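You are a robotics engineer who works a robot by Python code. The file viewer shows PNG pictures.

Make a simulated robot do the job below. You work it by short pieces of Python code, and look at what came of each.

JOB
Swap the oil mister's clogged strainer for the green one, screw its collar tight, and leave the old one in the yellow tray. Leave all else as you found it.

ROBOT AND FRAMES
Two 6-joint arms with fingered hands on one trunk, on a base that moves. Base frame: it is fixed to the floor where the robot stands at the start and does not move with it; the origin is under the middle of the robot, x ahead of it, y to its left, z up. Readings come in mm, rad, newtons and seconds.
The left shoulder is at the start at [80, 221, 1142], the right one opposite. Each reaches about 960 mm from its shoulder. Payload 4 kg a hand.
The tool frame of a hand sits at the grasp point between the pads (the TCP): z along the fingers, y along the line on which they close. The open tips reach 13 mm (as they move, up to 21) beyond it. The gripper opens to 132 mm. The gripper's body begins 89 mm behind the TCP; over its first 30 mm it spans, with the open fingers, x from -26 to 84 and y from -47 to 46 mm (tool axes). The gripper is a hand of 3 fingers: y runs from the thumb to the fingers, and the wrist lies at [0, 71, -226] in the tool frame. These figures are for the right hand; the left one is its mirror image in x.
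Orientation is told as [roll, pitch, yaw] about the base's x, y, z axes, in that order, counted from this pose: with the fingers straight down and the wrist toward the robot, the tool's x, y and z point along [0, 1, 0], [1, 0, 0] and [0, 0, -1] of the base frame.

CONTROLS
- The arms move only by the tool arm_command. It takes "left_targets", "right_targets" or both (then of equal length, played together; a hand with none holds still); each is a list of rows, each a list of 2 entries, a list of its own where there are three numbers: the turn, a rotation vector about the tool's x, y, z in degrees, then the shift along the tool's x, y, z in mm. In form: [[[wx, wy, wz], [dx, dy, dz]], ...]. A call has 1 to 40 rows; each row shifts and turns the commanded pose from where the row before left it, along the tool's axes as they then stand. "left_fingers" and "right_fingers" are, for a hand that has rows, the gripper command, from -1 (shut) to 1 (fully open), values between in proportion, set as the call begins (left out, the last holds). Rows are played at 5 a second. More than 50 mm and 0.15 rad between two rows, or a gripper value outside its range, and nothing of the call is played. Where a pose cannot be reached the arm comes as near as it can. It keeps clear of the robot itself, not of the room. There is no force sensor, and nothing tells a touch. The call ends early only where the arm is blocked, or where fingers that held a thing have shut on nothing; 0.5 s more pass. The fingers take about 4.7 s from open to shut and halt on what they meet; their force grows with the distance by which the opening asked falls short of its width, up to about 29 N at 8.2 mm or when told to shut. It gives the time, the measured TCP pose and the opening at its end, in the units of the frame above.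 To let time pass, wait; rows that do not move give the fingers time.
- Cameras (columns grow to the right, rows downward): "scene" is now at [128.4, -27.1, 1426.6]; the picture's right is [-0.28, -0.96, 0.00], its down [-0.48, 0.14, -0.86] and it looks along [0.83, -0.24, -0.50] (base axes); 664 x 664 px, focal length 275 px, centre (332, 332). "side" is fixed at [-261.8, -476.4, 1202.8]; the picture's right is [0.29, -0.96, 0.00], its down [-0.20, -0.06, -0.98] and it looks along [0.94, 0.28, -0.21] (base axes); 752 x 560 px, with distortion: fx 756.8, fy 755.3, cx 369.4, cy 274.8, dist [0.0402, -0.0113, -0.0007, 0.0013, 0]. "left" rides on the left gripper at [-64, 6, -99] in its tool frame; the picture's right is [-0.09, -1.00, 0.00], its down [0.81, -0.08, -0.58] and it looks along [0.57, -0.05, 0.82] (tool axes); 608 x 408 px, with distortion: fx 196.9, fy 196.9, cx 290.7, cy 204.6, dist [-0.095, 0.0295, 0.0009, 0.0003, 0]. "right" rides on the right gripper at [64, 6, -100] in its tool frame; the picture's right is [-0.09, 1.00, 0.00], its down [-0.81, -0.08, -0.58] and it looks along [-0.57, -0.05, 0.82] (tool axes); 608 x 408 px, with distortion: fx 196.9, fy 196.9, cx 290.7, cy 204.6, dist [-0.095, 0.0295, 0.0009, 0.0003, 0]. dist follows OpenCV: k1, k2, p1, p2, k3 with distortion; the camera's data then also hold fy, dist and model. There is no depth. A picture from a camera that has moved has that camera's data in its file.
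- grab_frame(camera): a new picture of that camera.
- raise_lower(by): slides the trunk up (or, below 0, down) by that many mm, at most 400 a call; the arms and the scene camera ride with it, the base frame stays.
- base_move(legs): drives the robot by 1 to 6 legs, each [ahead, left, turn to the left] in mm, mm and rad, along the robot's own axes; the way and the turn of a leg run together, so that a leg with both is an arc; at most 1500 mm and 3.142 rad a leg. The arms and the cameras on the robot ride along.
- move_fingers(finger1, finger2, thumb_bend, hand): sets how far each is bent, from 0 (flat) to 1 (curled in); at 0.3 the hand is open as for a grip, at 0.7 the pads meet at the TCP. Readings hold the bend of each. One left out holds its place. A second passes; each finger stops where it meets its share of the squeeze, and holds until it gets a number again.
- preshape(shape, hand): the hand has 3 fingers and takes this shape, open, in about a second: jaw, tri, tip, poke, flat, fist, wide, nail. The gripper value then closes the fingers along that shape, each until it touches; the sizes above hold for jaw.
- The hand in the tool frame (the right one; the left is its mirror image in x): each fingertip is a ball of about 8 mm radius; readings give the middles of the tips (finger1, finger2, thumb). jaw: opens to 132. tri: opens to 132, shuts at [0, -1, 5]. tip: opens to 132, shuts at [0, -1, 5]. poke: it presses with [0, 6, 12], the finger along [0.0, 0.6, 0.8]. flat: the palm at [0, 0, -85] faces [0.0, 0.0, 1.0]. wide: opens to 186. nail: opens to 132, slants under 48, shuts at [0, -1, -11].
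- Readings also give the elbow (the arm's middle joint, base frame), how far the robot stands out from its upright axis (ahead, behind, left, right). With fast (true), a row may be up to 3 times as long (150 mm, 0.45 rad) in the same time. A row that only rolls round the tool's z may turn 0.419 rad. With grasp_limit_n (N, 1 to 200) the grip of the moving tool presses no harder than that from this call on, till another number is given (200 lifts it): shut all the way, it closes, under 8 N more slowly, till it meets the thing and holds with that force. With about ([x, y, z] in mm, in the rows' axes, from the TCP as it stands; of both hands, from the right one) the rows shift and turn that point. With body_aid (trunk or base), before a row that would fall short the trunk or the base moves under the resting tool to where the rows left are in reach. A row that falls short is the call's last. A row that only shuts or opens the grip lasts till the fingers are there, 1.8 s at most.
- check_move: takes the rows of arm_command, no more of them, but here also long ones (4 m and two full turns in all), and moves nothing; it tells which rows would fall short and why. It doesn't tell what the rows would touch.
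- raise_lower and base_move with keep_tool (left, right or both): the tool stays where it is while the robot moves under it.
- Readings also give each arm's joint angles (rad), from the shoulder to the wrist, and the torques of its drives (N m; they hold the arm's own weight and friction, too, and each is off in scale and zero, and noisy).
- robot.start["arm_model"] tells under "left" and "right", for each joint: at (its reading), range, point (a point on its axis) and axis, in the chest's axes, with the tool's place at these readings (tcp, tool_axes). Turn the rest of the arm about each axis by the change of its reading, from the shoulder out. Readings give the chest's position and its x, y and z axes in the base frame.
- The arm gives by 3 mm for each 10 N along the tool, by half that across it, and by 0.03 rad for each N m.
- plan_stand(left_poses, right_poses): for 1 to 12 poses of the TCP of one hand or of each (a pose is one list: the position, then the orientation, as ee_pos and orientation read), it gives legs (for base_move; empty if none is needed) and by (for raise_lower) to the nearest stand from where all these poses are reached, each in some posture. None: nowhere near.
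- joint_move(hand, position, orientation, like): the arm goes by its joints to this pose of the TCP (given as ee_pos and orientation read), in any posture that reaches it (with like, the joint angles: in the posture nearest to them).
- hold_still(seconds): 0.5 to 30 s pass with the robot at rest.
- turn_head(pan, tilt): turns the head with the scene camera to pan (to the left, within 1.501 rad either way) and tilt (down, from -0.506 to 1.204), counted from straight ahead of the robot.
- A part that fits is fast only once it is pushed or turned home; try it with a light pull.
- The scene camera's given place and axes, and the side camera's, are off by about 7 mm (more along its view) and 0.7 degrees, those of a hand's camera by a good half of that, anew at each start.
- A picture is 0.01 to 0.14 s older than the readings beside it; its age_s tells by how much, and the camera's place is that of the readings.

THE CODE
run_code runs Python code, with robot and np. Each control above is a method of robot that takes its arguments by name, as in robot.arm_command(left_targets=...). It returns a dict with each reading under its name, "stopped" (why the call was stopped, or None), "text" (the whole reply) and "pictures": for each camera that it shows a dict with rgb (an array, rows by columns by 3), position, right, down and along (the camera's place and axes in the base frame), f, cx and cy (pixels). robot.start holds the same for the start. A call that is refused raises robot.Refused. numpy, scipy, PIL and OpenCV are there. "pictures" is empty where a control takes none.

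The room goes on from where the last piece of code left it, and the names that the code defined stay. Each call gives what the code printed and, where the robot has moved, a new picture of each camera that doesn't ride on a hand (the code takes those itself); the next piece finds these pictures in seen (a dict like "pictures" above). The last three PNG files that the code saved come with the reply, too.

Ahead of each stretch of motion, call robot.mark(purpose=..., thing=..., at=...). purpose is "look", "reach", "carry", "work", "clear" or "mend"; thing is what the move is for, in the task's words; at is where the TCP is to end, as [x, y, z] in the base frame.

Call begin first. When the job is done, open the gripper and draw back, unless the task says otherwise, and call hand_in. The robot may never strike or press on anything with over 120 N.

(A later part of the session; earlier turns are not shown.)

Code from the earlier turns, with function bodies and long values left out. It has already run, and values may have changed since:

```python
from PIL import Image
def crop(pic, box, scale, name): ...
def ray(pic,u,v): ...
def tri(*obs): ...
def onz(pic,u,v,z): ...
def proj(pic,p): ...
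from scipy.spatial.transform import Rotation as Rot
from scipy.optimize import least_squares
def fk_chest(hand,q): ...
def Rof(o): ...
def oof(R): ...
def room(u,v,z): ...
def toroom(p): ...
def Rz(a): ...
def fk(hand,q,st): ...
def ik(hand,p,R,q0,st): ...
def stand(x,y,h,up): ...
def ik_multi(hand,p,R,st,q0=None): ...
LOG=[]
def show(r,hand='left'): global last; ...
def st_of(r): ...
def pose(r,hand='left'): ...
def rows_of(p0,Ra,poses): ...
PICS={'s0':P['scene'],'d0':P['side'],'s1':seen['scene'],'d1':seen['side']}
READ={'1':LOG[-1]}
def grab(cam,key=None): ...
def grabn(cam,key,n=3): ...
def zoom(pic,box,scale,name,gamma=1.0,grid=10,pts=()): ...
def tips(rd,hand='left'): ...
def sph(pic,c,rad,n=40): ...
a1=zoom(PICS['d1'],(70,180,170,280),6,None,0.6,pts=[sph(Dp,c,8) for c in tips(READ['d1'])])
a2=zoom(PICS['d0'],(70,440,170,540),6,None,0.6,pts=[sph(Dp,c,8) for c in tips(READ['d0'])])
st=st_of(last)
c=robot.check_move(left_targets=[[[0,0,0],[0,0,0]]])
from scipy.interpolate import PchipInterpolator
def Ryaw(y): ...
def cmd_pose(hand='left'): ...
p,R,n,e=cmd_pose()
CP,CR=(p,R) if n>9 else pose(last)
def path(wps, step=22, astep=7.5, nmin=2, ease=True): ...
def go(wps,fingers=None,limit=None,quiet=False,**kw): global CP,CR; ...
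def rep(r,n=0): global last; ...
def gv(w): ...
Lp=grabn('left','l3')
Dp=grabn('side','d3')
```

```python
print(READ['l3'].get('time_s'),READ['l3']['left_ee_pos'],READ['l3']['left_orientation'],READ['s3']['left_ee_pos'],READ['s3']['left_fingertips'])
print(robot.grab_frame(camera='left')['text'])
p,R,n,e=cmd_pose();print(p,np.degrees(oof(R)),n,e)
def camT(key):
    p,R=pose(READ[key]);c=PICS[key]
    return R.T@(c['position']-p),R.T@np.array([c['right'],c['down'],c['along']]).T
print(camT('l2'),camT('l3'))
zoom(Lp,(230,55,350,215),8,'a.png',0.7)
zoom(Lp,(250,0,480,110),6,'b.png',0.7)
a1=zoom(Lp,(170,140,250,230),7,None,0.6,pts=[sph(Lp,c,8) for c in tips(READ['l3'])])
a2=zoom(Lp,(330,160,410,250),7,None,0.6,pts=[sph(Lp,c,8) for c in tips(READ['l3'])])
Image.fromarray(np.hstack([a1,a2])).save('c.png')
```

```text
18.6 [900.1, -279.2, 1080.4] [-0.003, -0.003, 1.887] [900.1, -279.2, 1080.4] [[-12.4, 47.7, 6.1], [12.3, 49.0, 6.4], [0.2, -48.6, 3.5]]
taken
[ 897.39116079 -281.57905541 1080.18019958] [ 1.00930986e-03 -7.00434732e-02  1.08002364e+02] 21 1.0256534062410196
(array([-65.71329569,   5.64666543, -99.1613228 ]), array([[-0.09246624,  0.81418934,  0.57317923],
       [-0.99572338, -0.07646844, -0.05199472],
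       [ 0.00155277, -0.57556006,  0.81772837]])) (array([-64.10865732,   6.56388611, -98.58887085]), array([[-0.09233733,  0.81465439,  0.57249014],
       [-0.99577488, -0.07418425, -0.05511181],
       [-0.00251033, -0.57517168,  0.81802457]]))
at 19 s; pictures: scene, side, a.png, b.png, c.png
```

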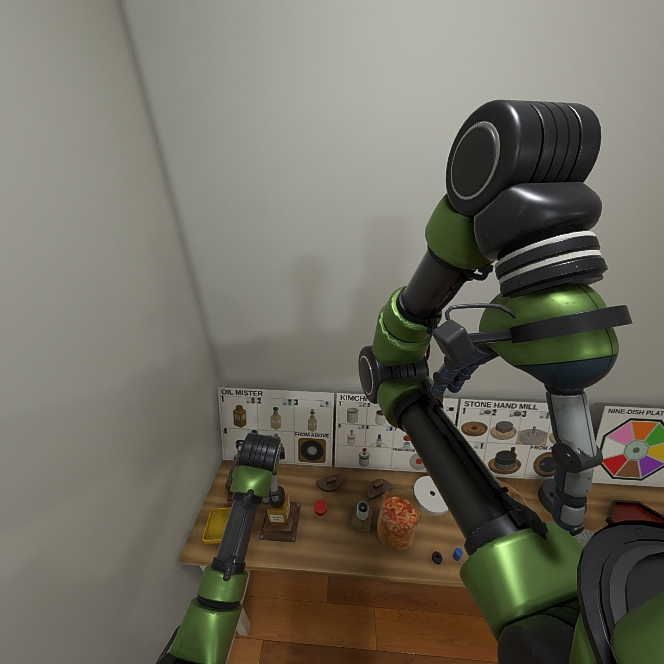

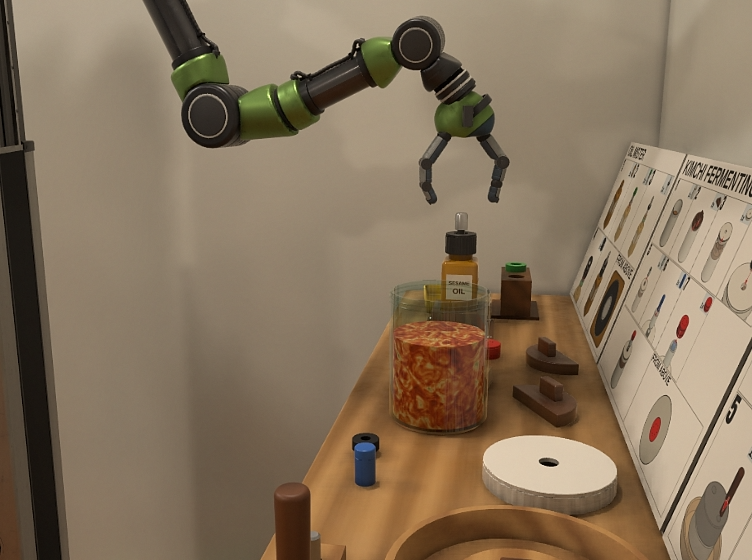

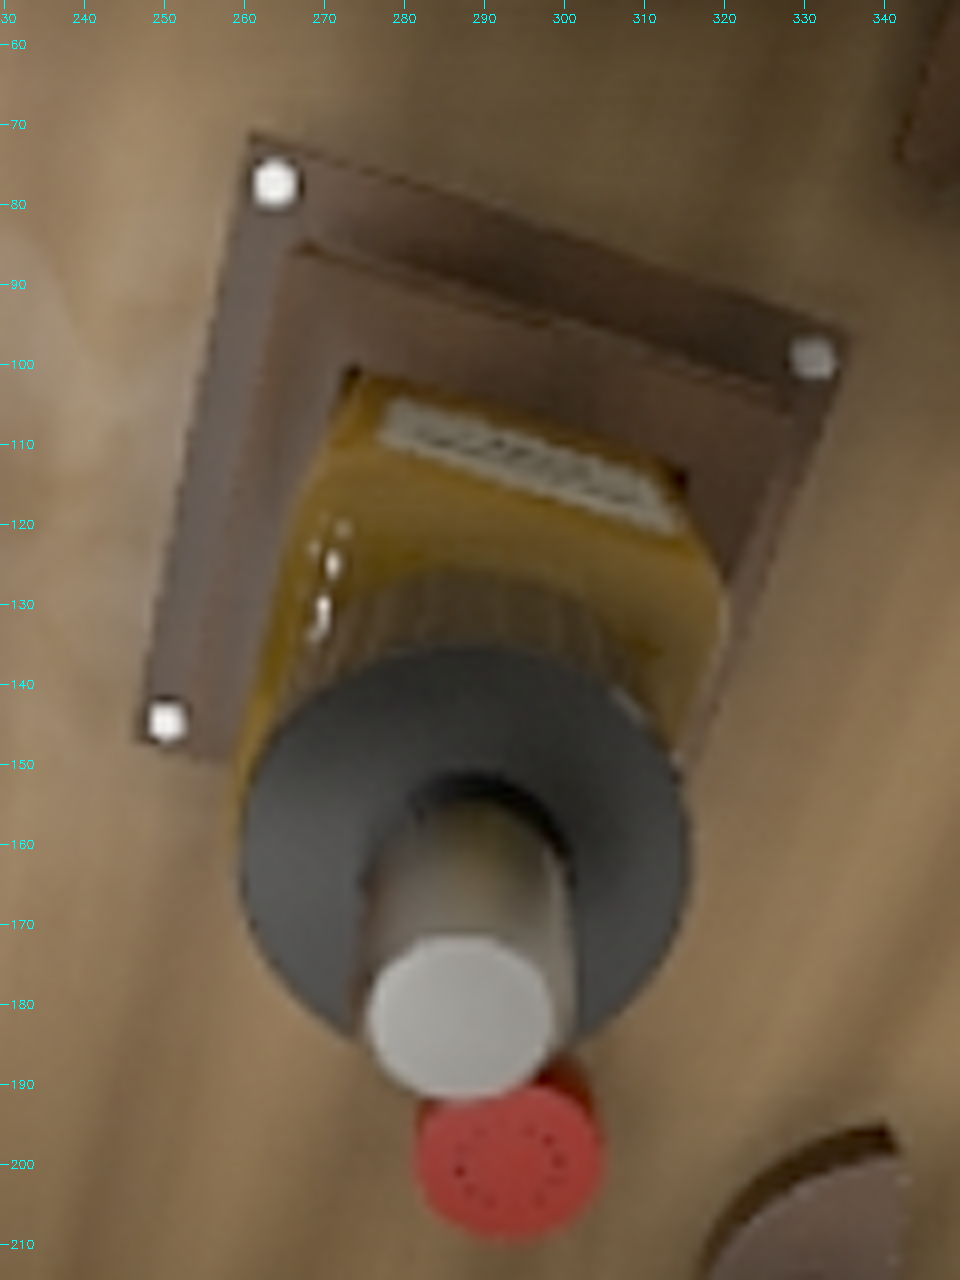

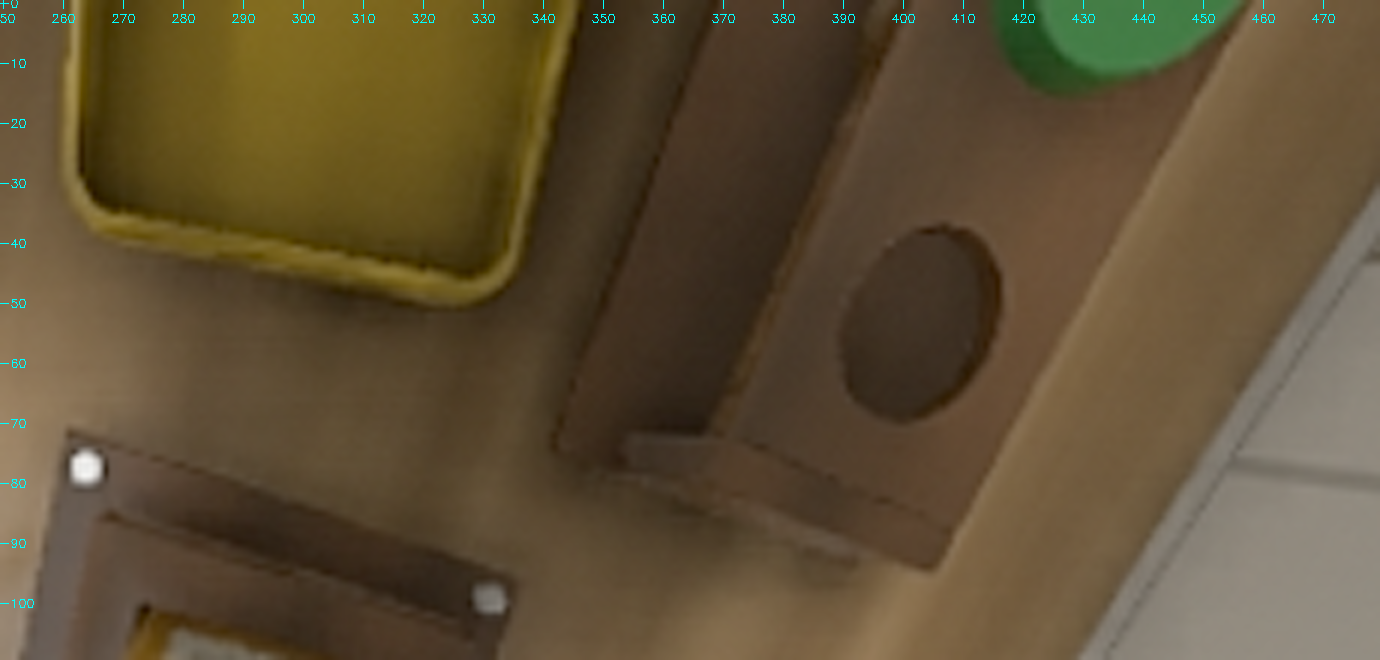

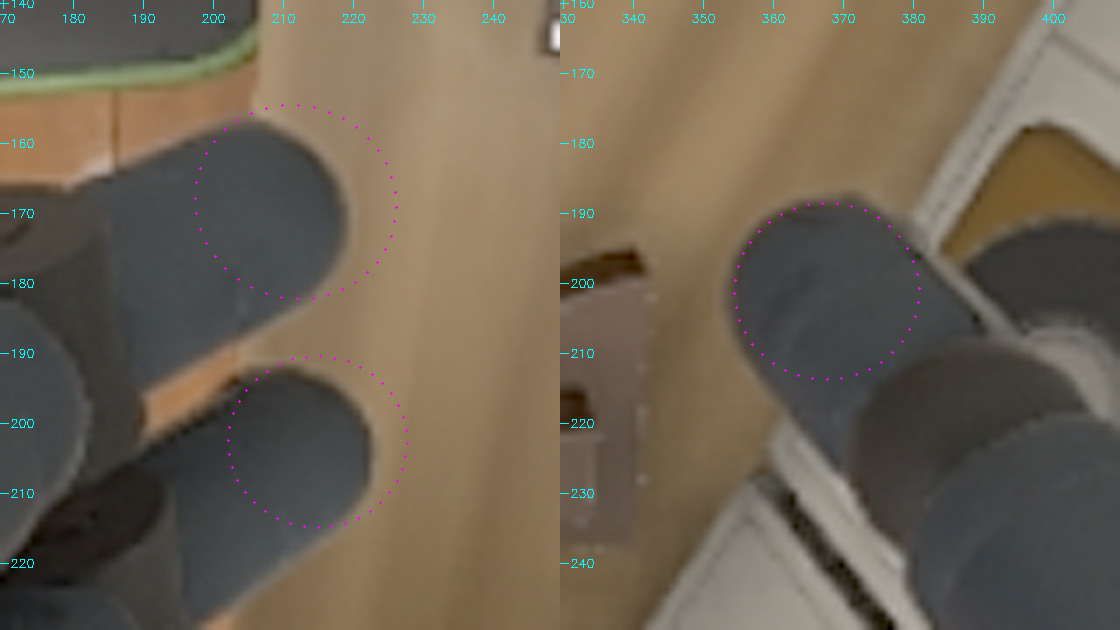

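```python
def corr(pic,x):
    Rm=np.array([pic['right'],pic['down'],pic['along']]).T
    u,_,vt=np.linalg.svd(Rm);Rm=u@vt
    Rn=Rm@Rot.from_rotvec(x[3:]).as_matrix()
    o=dict(pic);o['position']=pic['position']+Rm@x[:3];o['right'],o['down'],o['along']=Rn.T
    return o
OBS={'top':{'l2':(300.5,223.3),'l3':(287.1,181.7),'d2':(461,212.6)},
 'A':{'l2':(261.5,148),'l3':(250.3,144.6)},'B':{'l2':(311.3,127.6),'l3':(263.7,77.4)},'C':{'l2':(326.3,173.5),'l3':(331.1,99.1)},
 'red':{'l2':(250.3,201.7),'l3':(293.3,199.3)},
 'hole':{'l2':(373.7,195.2),'l3':(402.7,53.8),'d2':(515.8,275.8)},
 'green':{'l2':(404.3,189.5),'d2':(515.5,263.6)},
 'ctop':{'l2':(299.3,206.7),'l3':(287.8,163),'d2':(460.6,233.2)},
 'rk1':{'l3':(405,94.7),'d2':(531,280.3)},'rk2':{'l2':(418.5,168.5),'d2':(501,266.5)},
 'rb':{'l2':(342.5,168),'l3':(341.5,75)},'hc':{'l2':(313,122.6),'l3':(260.5,70.8)},'hc2':{'l2':(330,174.7),'l3':(336,96)}}
TIPO={'d2':[(375,165),(387,165.8),(434.6,159.8)],'d3':[(431.5,197.7),(432,198.7),(492.8,197)],'d1':[(150.3,205),(137.5,204.5),(95.5,263.5)],
 'l3':[(206.3,169.5),(211,203.3),(367,201.3)],'l2':[(159.5,167.5),(170.5,201),(407.5,205.5)]}
def BA(verbose=True):
    global XL,XD,PT,XK
    names=list(OBS);lk=sorted({k for n in names for k in OBS[n] if k[0]=='l'})
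    X0=np.array([tri(*[(PICS[k],*uv) for k,uv in OBS[n].items()])[0] for n in names])
    def unpack(x):
        cams={}
        for i,k in enumerate(lk): cams[k]=corr(PICS[k],x[:6]+x[12+6*i:18+6*i])
        cams['d']=corr(PICS['d0'],x[6:12]);return cams,x[12+6*len(lk):].reshape(-1,3)
    def f(x):
        cams,X=unpack(x);res=[x[:3]/[2.5,2.5,3.5],x[3:6]/0.005,x[6:9]/[5,5,8],x[9:12]/0.009,(x[12:12+6*len(lk)].reshape(-1,6)/[.6,.6,.6,.002,.002,.002]).ravel()]
        for n,p in zip(names,X):
            for k,uv in OBS[n].items(): res.append((proj(cams['d' if k[0]=='d' else k],p)-uv)/0.4)
        for k,uv in TIPO.items():
            if k[0]=='d': res.append(((proj(cams['d'],tips(READ[k]))-uv)/1.0).ravel())
            else: res.append(((proj(corr(PICS[k],x[:6]),tips(READ[k]))-uv)/2.5).ravel())
        res.append((X[names.index('top')]-X[names.index('ctop')])[:2]/0.5)
        res.append(np.array([X[1,2]-X[2,2],X[2,2]-X[3,2]])/0.2)
        return np.concatenate(res)
    s=least_squares(f,np.r_[np.zeros(12+6*len(lk)),X0.ravel()],loss='soft_l1',x_scale='jac')
    cams,X=unpack(s.x);XL=s.x[:6];XD=s.x[6:12];PT=dict(zip(names,X));XK=cams
    sd=np.sqrt(np.diag(np.linalg.inv(s.jac.T@s.jac)))
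    if verbose:
        print('cost',s.cost,len(s.fun),'XL',XL.round(4),sd[:6].round(4),'\nXD',XD.round(4))
        for n,p,e in zip(names,X,sd[12+6*len(lk):].reshape(-1,3)): print(n,p.round(1),e.round(1))
np.set_printoptions(suppress=True,linewidth=170)
BA()
print(onz(XK['d'],460,254.5,996),onz(XK['d'],460,254.5,998))
```

```text
cost 7.876927881375577 116 XL [ 0.6667 -0.7758  5.0433 -0.0035  0.0029  0.0031] [0.9246 0.8022 1.3707 0.0043 0.0044 0.004 ] 
XD [ 1.974   0.0793 -6.8053 -0.0013  0.0028  0.0025]
top [ 895.6 -279.2 1052.5] [0.9 0.7 0.8]
A [ 840.9 -236.7  868.3] [1.4 1.1 2.8]
B [ 937.5 -225.2  868.3] [1.4 1.  2.8]
C [ 949.4 -321.5  868.3] [1.6 1.3 2.8]
red [ 779.9 -337.7  880. ] [2.2 2.  4.2]
hole [1020.4 -354.5  930.2] [1.7 1.1 1.3]
green [1070.6 -348.2  941.7] [2.1 1.2 1.4]
ctop [ 895.7 -279.3 1019.8] [1.  0.7 0.9]
rk1 [ 991.  -382.5  930.4] [1.7 1.1 1.3]
rk2 [1099.1 -319.9  929.5] [2.3 1.3 1.6]
rb [ 982.4 -320.8  862.6] [1.8 1.6 4.3]
hc [ 942.8 -218.3  865.3] [1.4 1.  3.2]
hc2 [ 955.8 -326.   867.9] [1.6 1.7 4.6]
[ 842.  -288.4  996. ] [ 831.4 -290.3  998. ]
at 19 s; pictures: none, as the robot has not moved
```

```python
CP=np.array([897.3,-281.4,1080.1])
MX,MY=895.5,-279.2
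robot.mark(purpose='reach',thing="oil mister's collar",at=[MX,MY,1011])
r=go([([MX-0.5,MY-0.5,1011],108)],fingers=gv(64),step=16)
def look(i,lbox=(170,90,410,300),dbox=(400,160,545,300),ls=5,ds=7,lpts=(),dpts=()):
    global Lp,Dp,Lc,Dc
    Lp=grabn('left','l%s'%i,2);Dp=grabn('side','d%s'%i,2)
    Lc=corr(Lp,XL);Dc=corr(Dp,XD)
    zoom(Lc,lbox,ls,'a.png',0.7,20,pts=lpts);zoom(Dc,dbox,ds,'b.png',0.8,pts=dpts)
def circ(c,rad,n=36):
    t=np.linspace(0,2*np.pi,n,endpoint=False);return np.array(c,float)+rad*np.stack([np.cos(t),np.sin(t),0*t],1)
look(4,lpts=[circ([MX,MY,1020],23.5),circ([MX,MY,1052.5],8.5)],dpts=[circ([MX,MY,1020],23.5),circ([MX,MY,990],23.5)])
```

```text
t 20.4 rows 6 stop None pos [ 893.5 -279.5 1011.5] err [-1.5  0.2  0.5] rot err deg [ 0.07 -0.04  0.12] yaw 108.1 w 63.2
   tips [[-12.0, 38.6, 4.5], [11.7, 39.3, 4.8], [0.4, -40.8, 4.4]] tq [-1.13, 16.18, -0.17, 9.35, -0.19, 0.66, 0.29] trunk 45.0
at 20 s; pictures: scene, side, a.png, b.png
```

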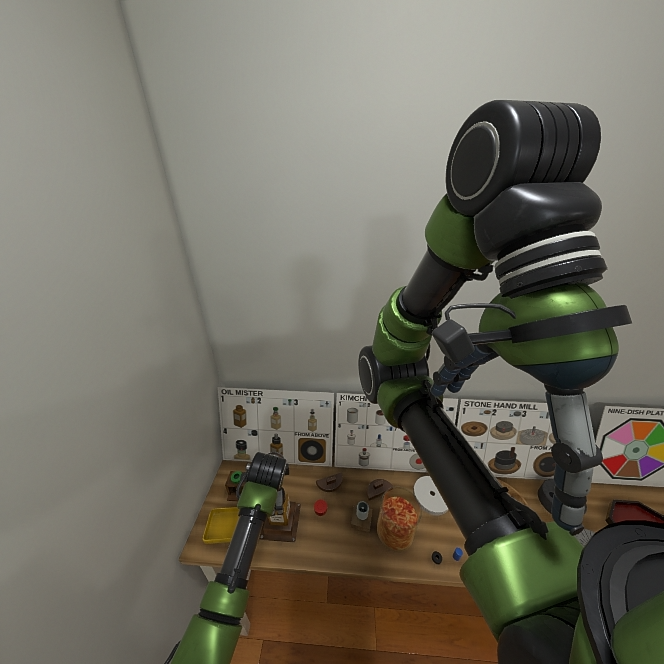

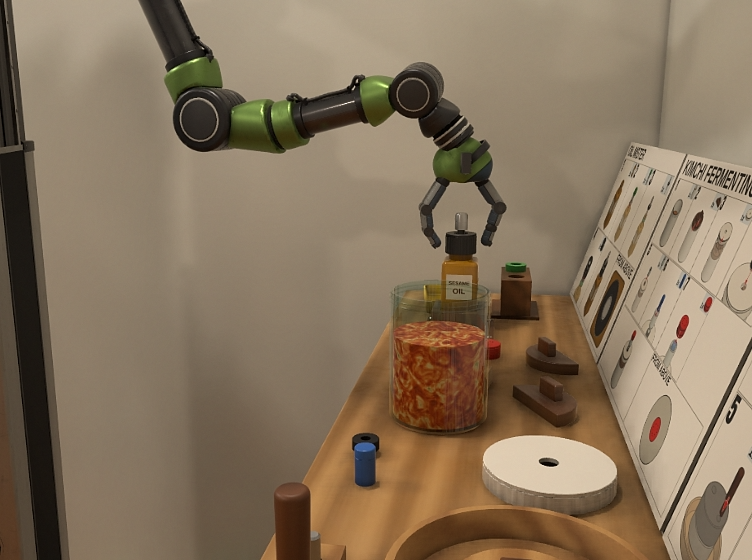

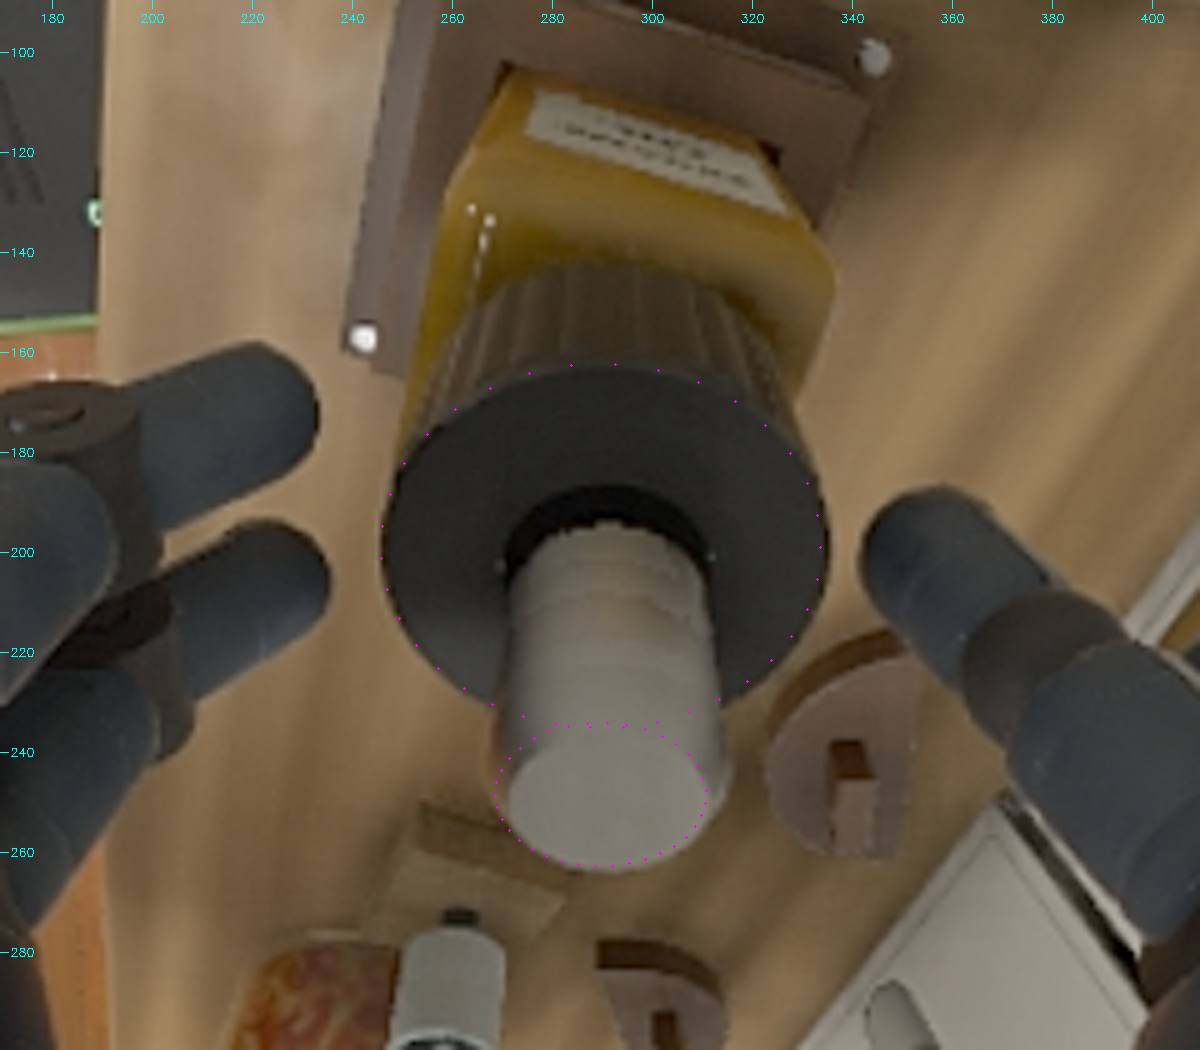

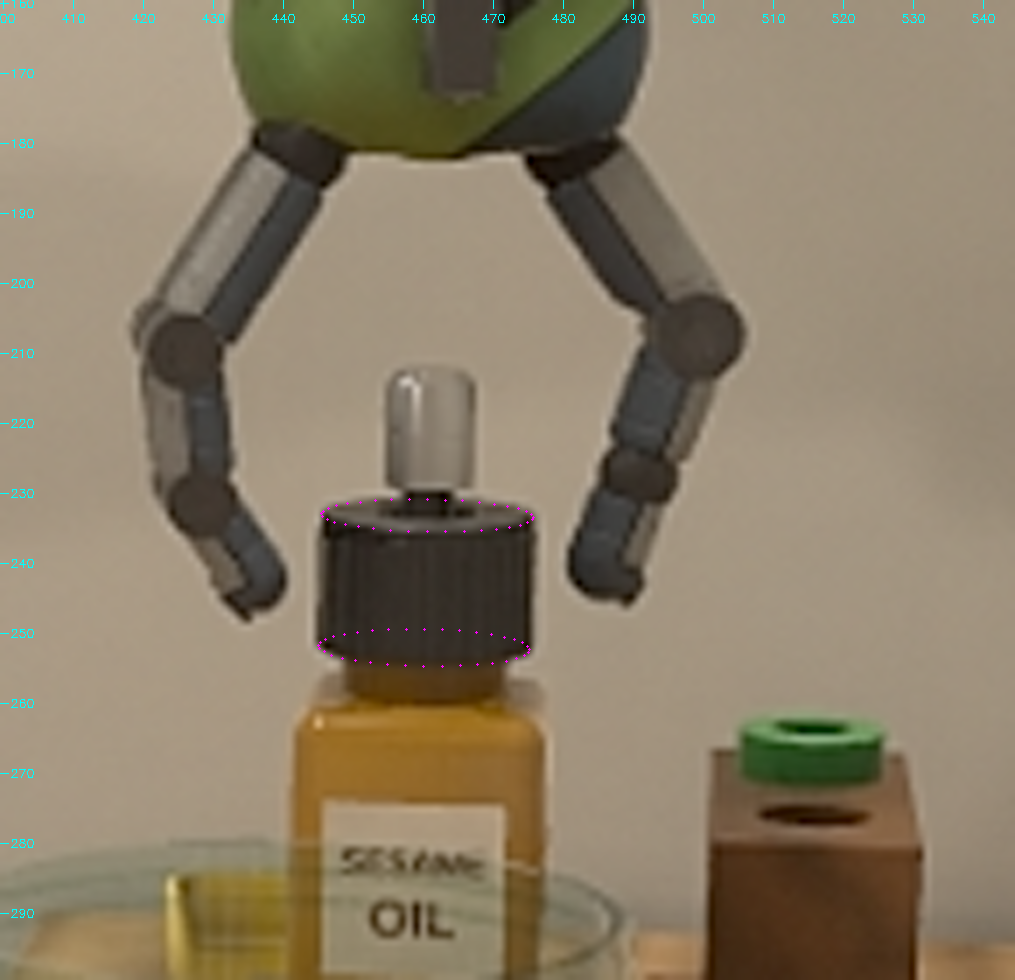

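```python
def grip(val,limit=None,to=None):
    global CP
    a={} if limit is None else {'grasp_limit_n':limit}
    rows=[]
    if to is not None: rows=rows_of(CP,CR,[(np.array(to,float),CR)]);CP=np.array(to,float)
    r=robot.arm_command(left_targets=rows+[[[0,0,0],[0,0,0]]],left_fingers=float(val),**a);rep(r,1);return r
robot.mark(purpose='work',thing="oil mister's collar",at=[MX,MY,1012])
r=grip(-1,to=[MX,MY,1011])
look(5)
a5=zoom(Lc,(200,90,380,280),4,None,0.6,20)
if 40<r['left_width']<52:
    r=go([([MX,MY,1012],201)])
    look(6)
    Image.fromarray(np.hstack([a5,zoom(Lc,(200,90,380,280),4,None,0.6,20)])).save('a.png')
    print(r['left_joint angles'])
```

```text
t 22.7 rows 1 stop None pos [ 893.1 -280.1 1012.4] err [-2.4 -0.9  1.4] rot err deg [0.24 0.02 0.12] yaw 108.1 w 39.8
   tips [[-12.3, 26.1, 5.6], [12.0, 24.6, 4.1], [-0.1, -30.1, 3.1]] tq [-0.47, 17.11, -0.17, 10.03, -0.26, 0.74, 0.14] trunk 45.0
at 23 s; pictures: scene, side, a.png, b.png
```

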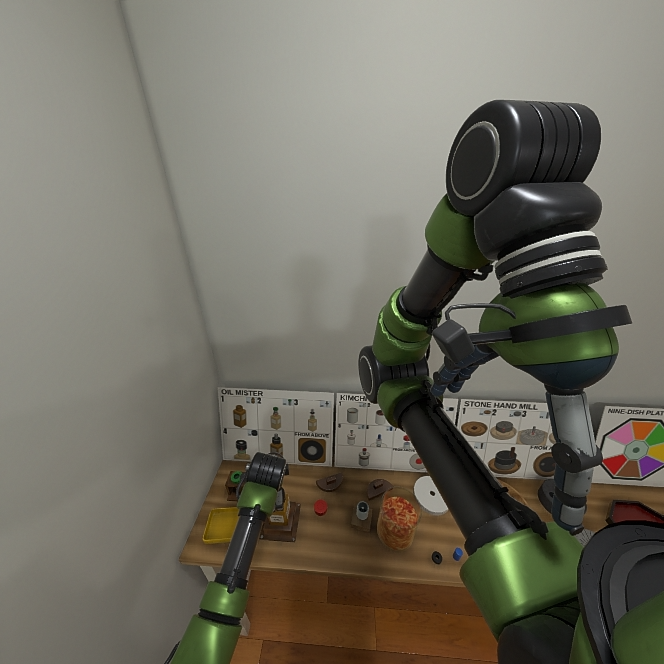

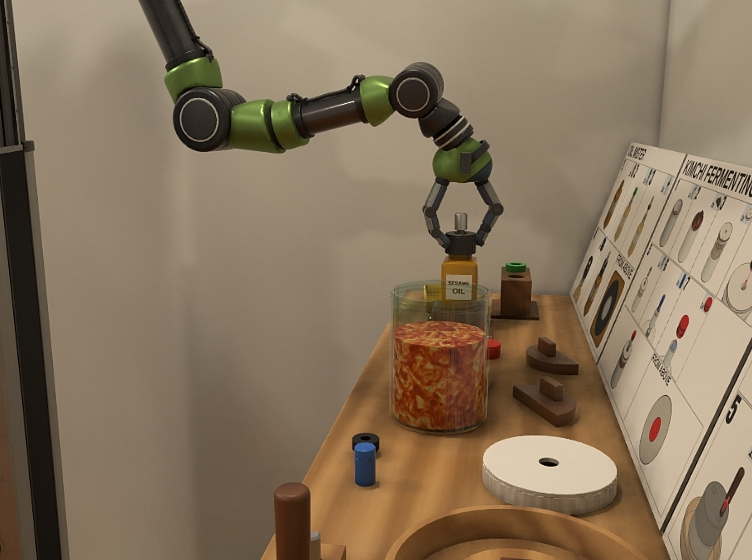

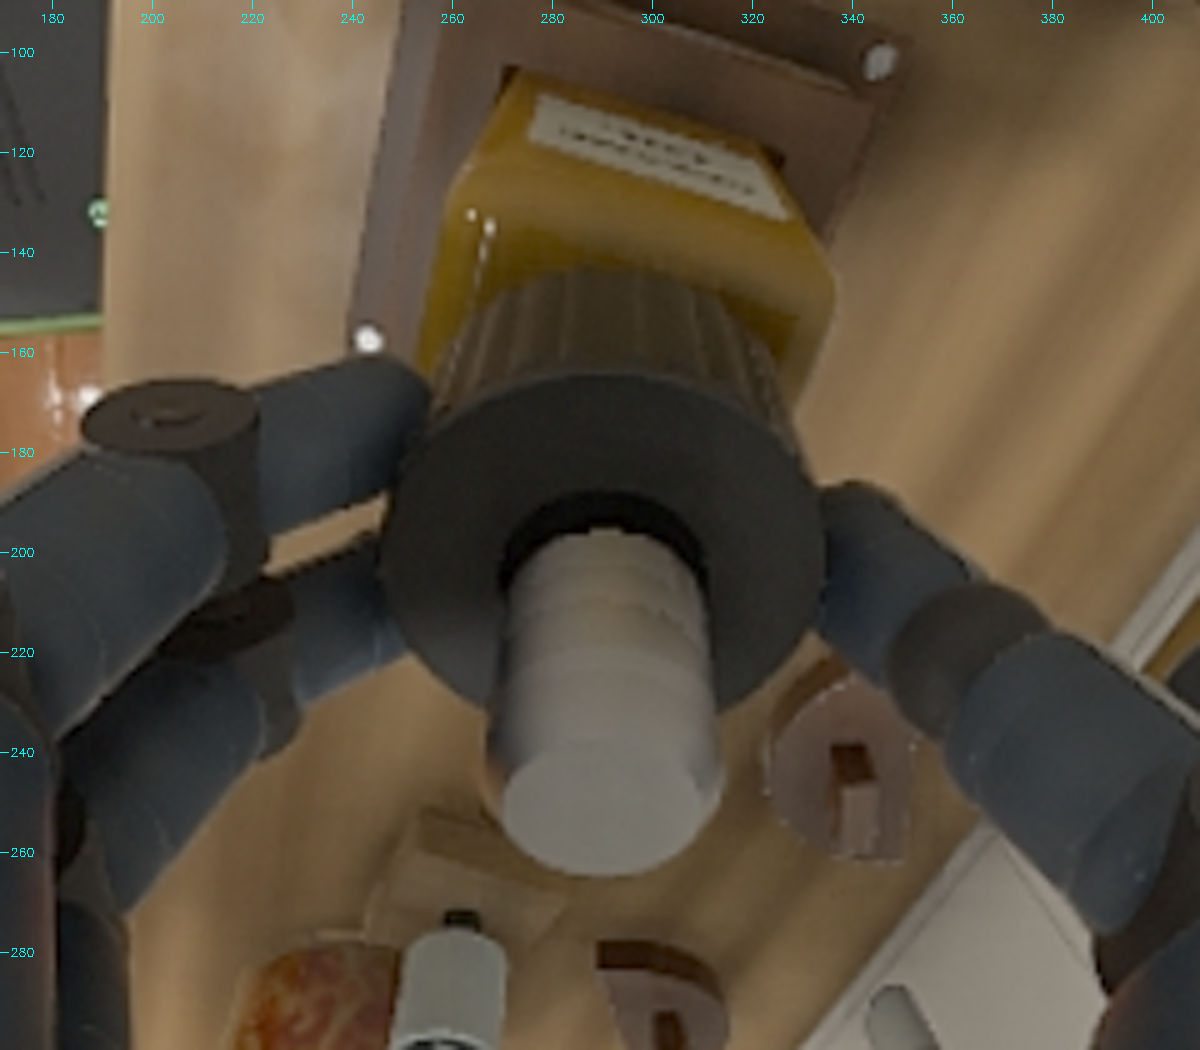

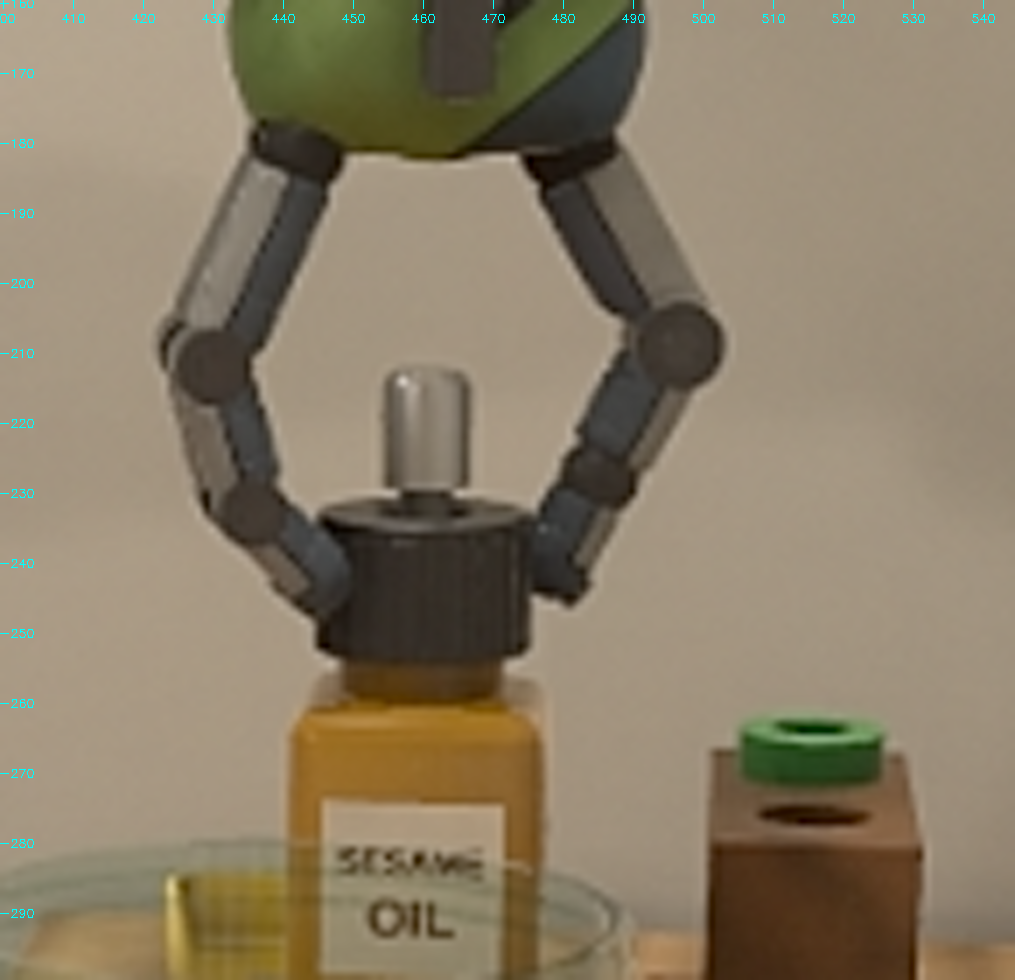

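```python
r=go([([MX,MY,1012],201)])
look(6)
Image.fromarray(np.hstack([a5,zoom(Lc,(200,90,380,280),4,None,0.6,20)])).save('a.png')
print(r['left_joint angles'])
zoom(Lc,(0,0,608,408),2.2,'c.png',0.7,50);
```

```text
t 26.0 rows 14 stop None pos [ 894.5 -279.8 1012.6] err [-1.  -0.6  0.6] rot err deg [-0.21 -0.08  0.  ] yaw 201.0 w 39.9
   tips [[-12.0, 25.3, 5.4], [12.0, 24.6, 4.1], [-0.1, -30.1, 3.1]] tq [0.43, 19.47, 0.04, 8.08, -0.65, -0.42, 0.09] trunk 45.0
[-0.531, 0.567, 0.0, 1.096, -0.67, -1.915, -1.285]
at 26 s; pictures: scene, side, b.png, a.png, c.png
```

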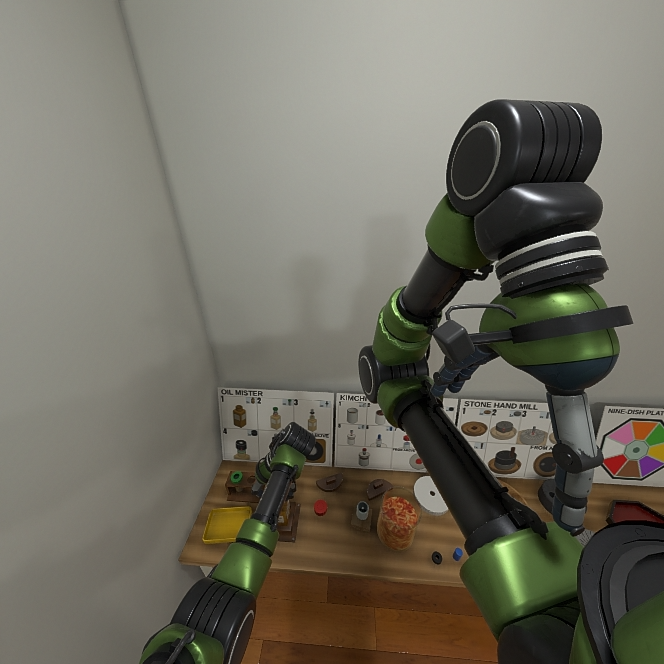

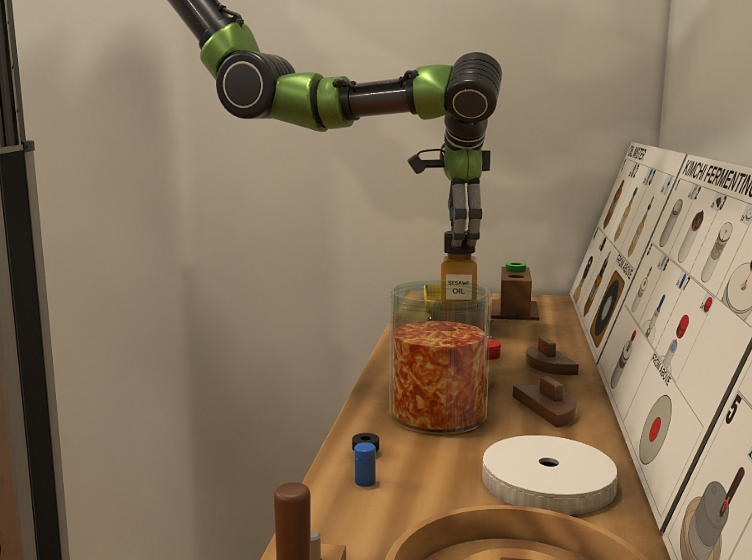

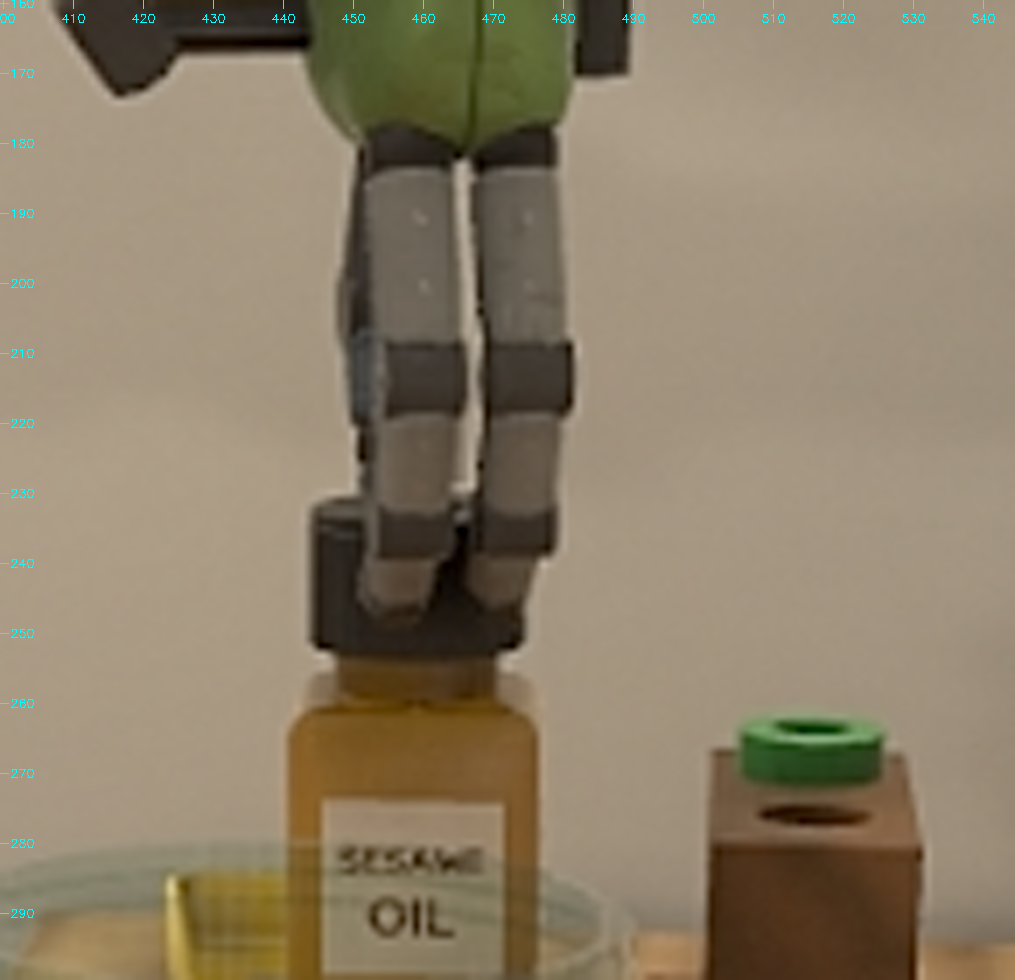

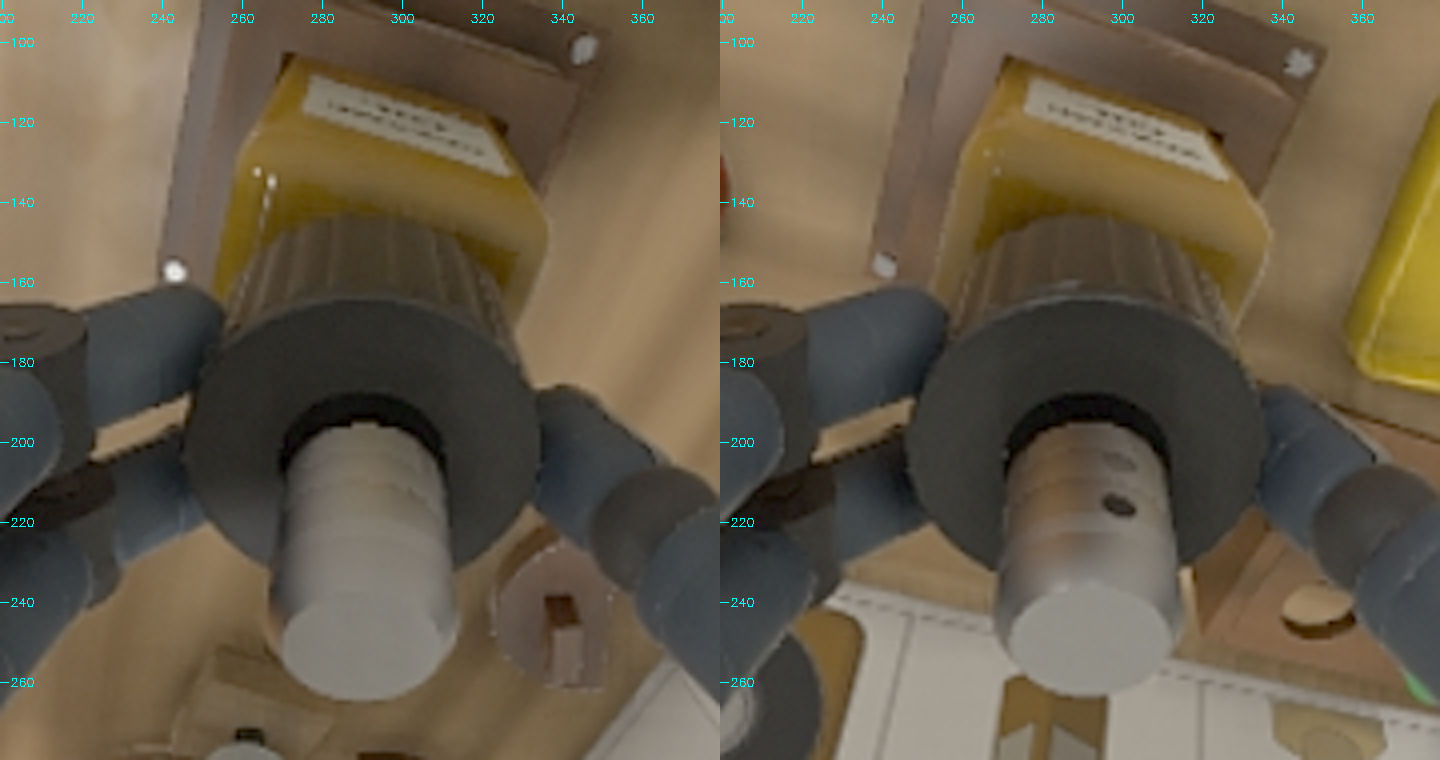

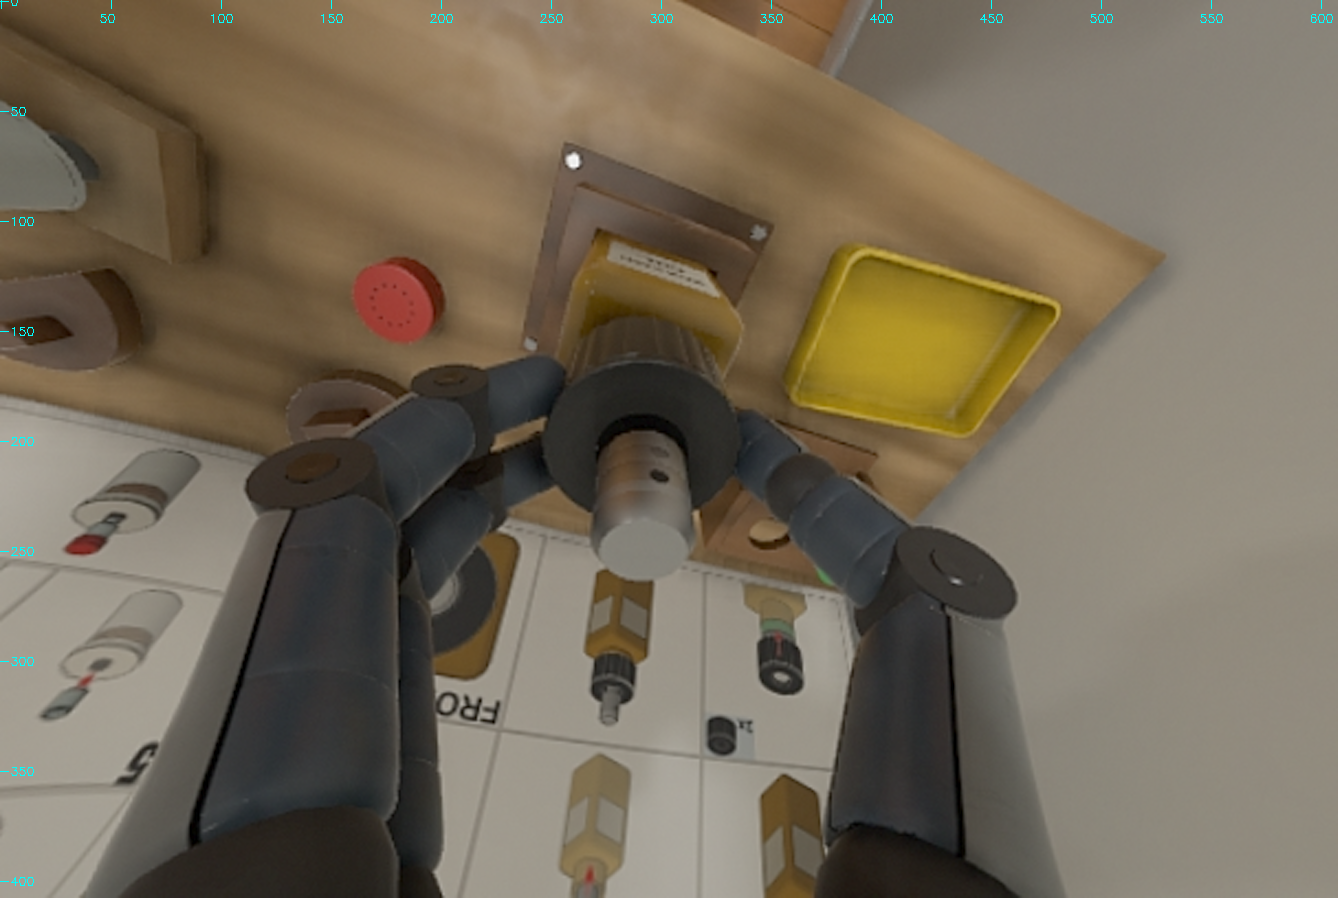

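```python
def edge(pic,x0,x1,y0,y1,ch):
    a=pic['rgb'][y0:y1,x0:x1,ch].astype(float).mean(1);g=np.diff(a);i=int(np.argmax(g));lo=max(i-2,0);w=np.clip(g[lo:i+3],0,None)
    return y0+0.5+(np.arange(lo,lo+len(w))*w).sum()/w.sum()
def rise(k):
    f=lambda p:np.array([edge(p,455,465,249,258,0),edge(p,449,469,268,279,2)])
    d=(f(PICS['d3'])-f(PICS[k]))*1.56
    return 'collar %.2f bottle %.2f gap %.2f'%(d[0],d[1],d[0]-d[1])
for k in ('d2','d4','d5','d6'): print(k,rise(k))
def cyaw(): return np.degrees(oof(CR)[2])%360
def reroll(yaw,w=57):
    # let go, then roll back round the collar
    global CR
    d=cyaw()-yaw;n=int(np.ceil(abs(d)/19))+1;ws=np.ones(n);ws[0]=ws[-1]=0.5
    rows=[[[0,0,0],[0,0,0]]]+[[[0,0,float(d*x/ws.sum())],[0,0,0]] for x in ws]
    c=robot.check_move(left_targets=rows)
    if 'every row is in reach' not in c['text']: raise RuntimeError(c['text'])
    r=robot.arm_command(left_targets=rows,left_fingers=gv(w));CR=CR@Rot.from_rotvec([0,0,np.radians(d)]).as_matrix();rep(r,len(rows));return r
robot.mark(purpose='work',thing="oil mister's collar",at=[MX,MY,1014])
r=reroll(106);grabn('side','d7',2);print(rise('d7'))
r=grip(-1);grabn('side','d8',2);print(rise('d8'))
r=go([([MX,MY,1014],205)])
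look(9);print(rise('d9'),r['left_joint angles'])
```

```text
d2 collar 0.14 bottle -0.01 gap 0.15
d4 collar 0.11 bottle -0.00 gap 0.12
d5 collar 0.32 bottle 0.15 gap 0.17
d6 collar 1.30 bottle 0.56 gap 0.74
t 28.9 rows 7 stop None pos [ 894.3 -278.6 1011.3] err [-1.2  0.6 -0.7] rot err deg [ 0.2 -0.3 -0. ] yaw 106.0 w 57.1
   tips [[-12.0, 36.1, 5.2], [11.1, 36.9, 5.2], [0.2, -36.7, 3.7]] tq [-0.36, 15.71, -0.11, 9.84, -0.02, 0.58, 0.15] trunk 45.0
collar 0.86 bottle -0.01 gap 0.86
t 30.5 rows 1 stop None pos [ 894.2 -278.4 1010.9] err [-1.3  0.8 -1.1] rot err deg [ 0.32 -0.27  0.11] yaw 106.1 w 40.6
   tips [[-11.3, 24.3, 5.4], [12.0, 24.9, 5.5], [0.0, -30.3, 2.4]] tq [-0.66, 16.41, 0.06, 10.31, -0.22, 0.66, 0.1] trunk 45.0
collar 0.71 bottle 0.02 gap 0.69
t 34.1 rows 15 stop None pos [ 894.5 -279.5 1013. ] err [-1.  -0.3 -1. ] rot err deg [-0.02  0.31  0.01] yaw 205.0 w 40.6
   tips [[-11.3, 24.3, 5.4], [12.0, 24.9, 5.5], [0.0, -30.3, 2.4]] tq [0.11, 21.72, 0.27, 10.27, -0.82, -0.37, 0.2] trunk 45.0
collar 2.26 bottle 1.04 gap 1.22 [-0.524, 0.579, 0.0, 1.077, -0.648, -1.951, -1.225]
at 34 s; pictures: scene, side, a.png, b.png
```

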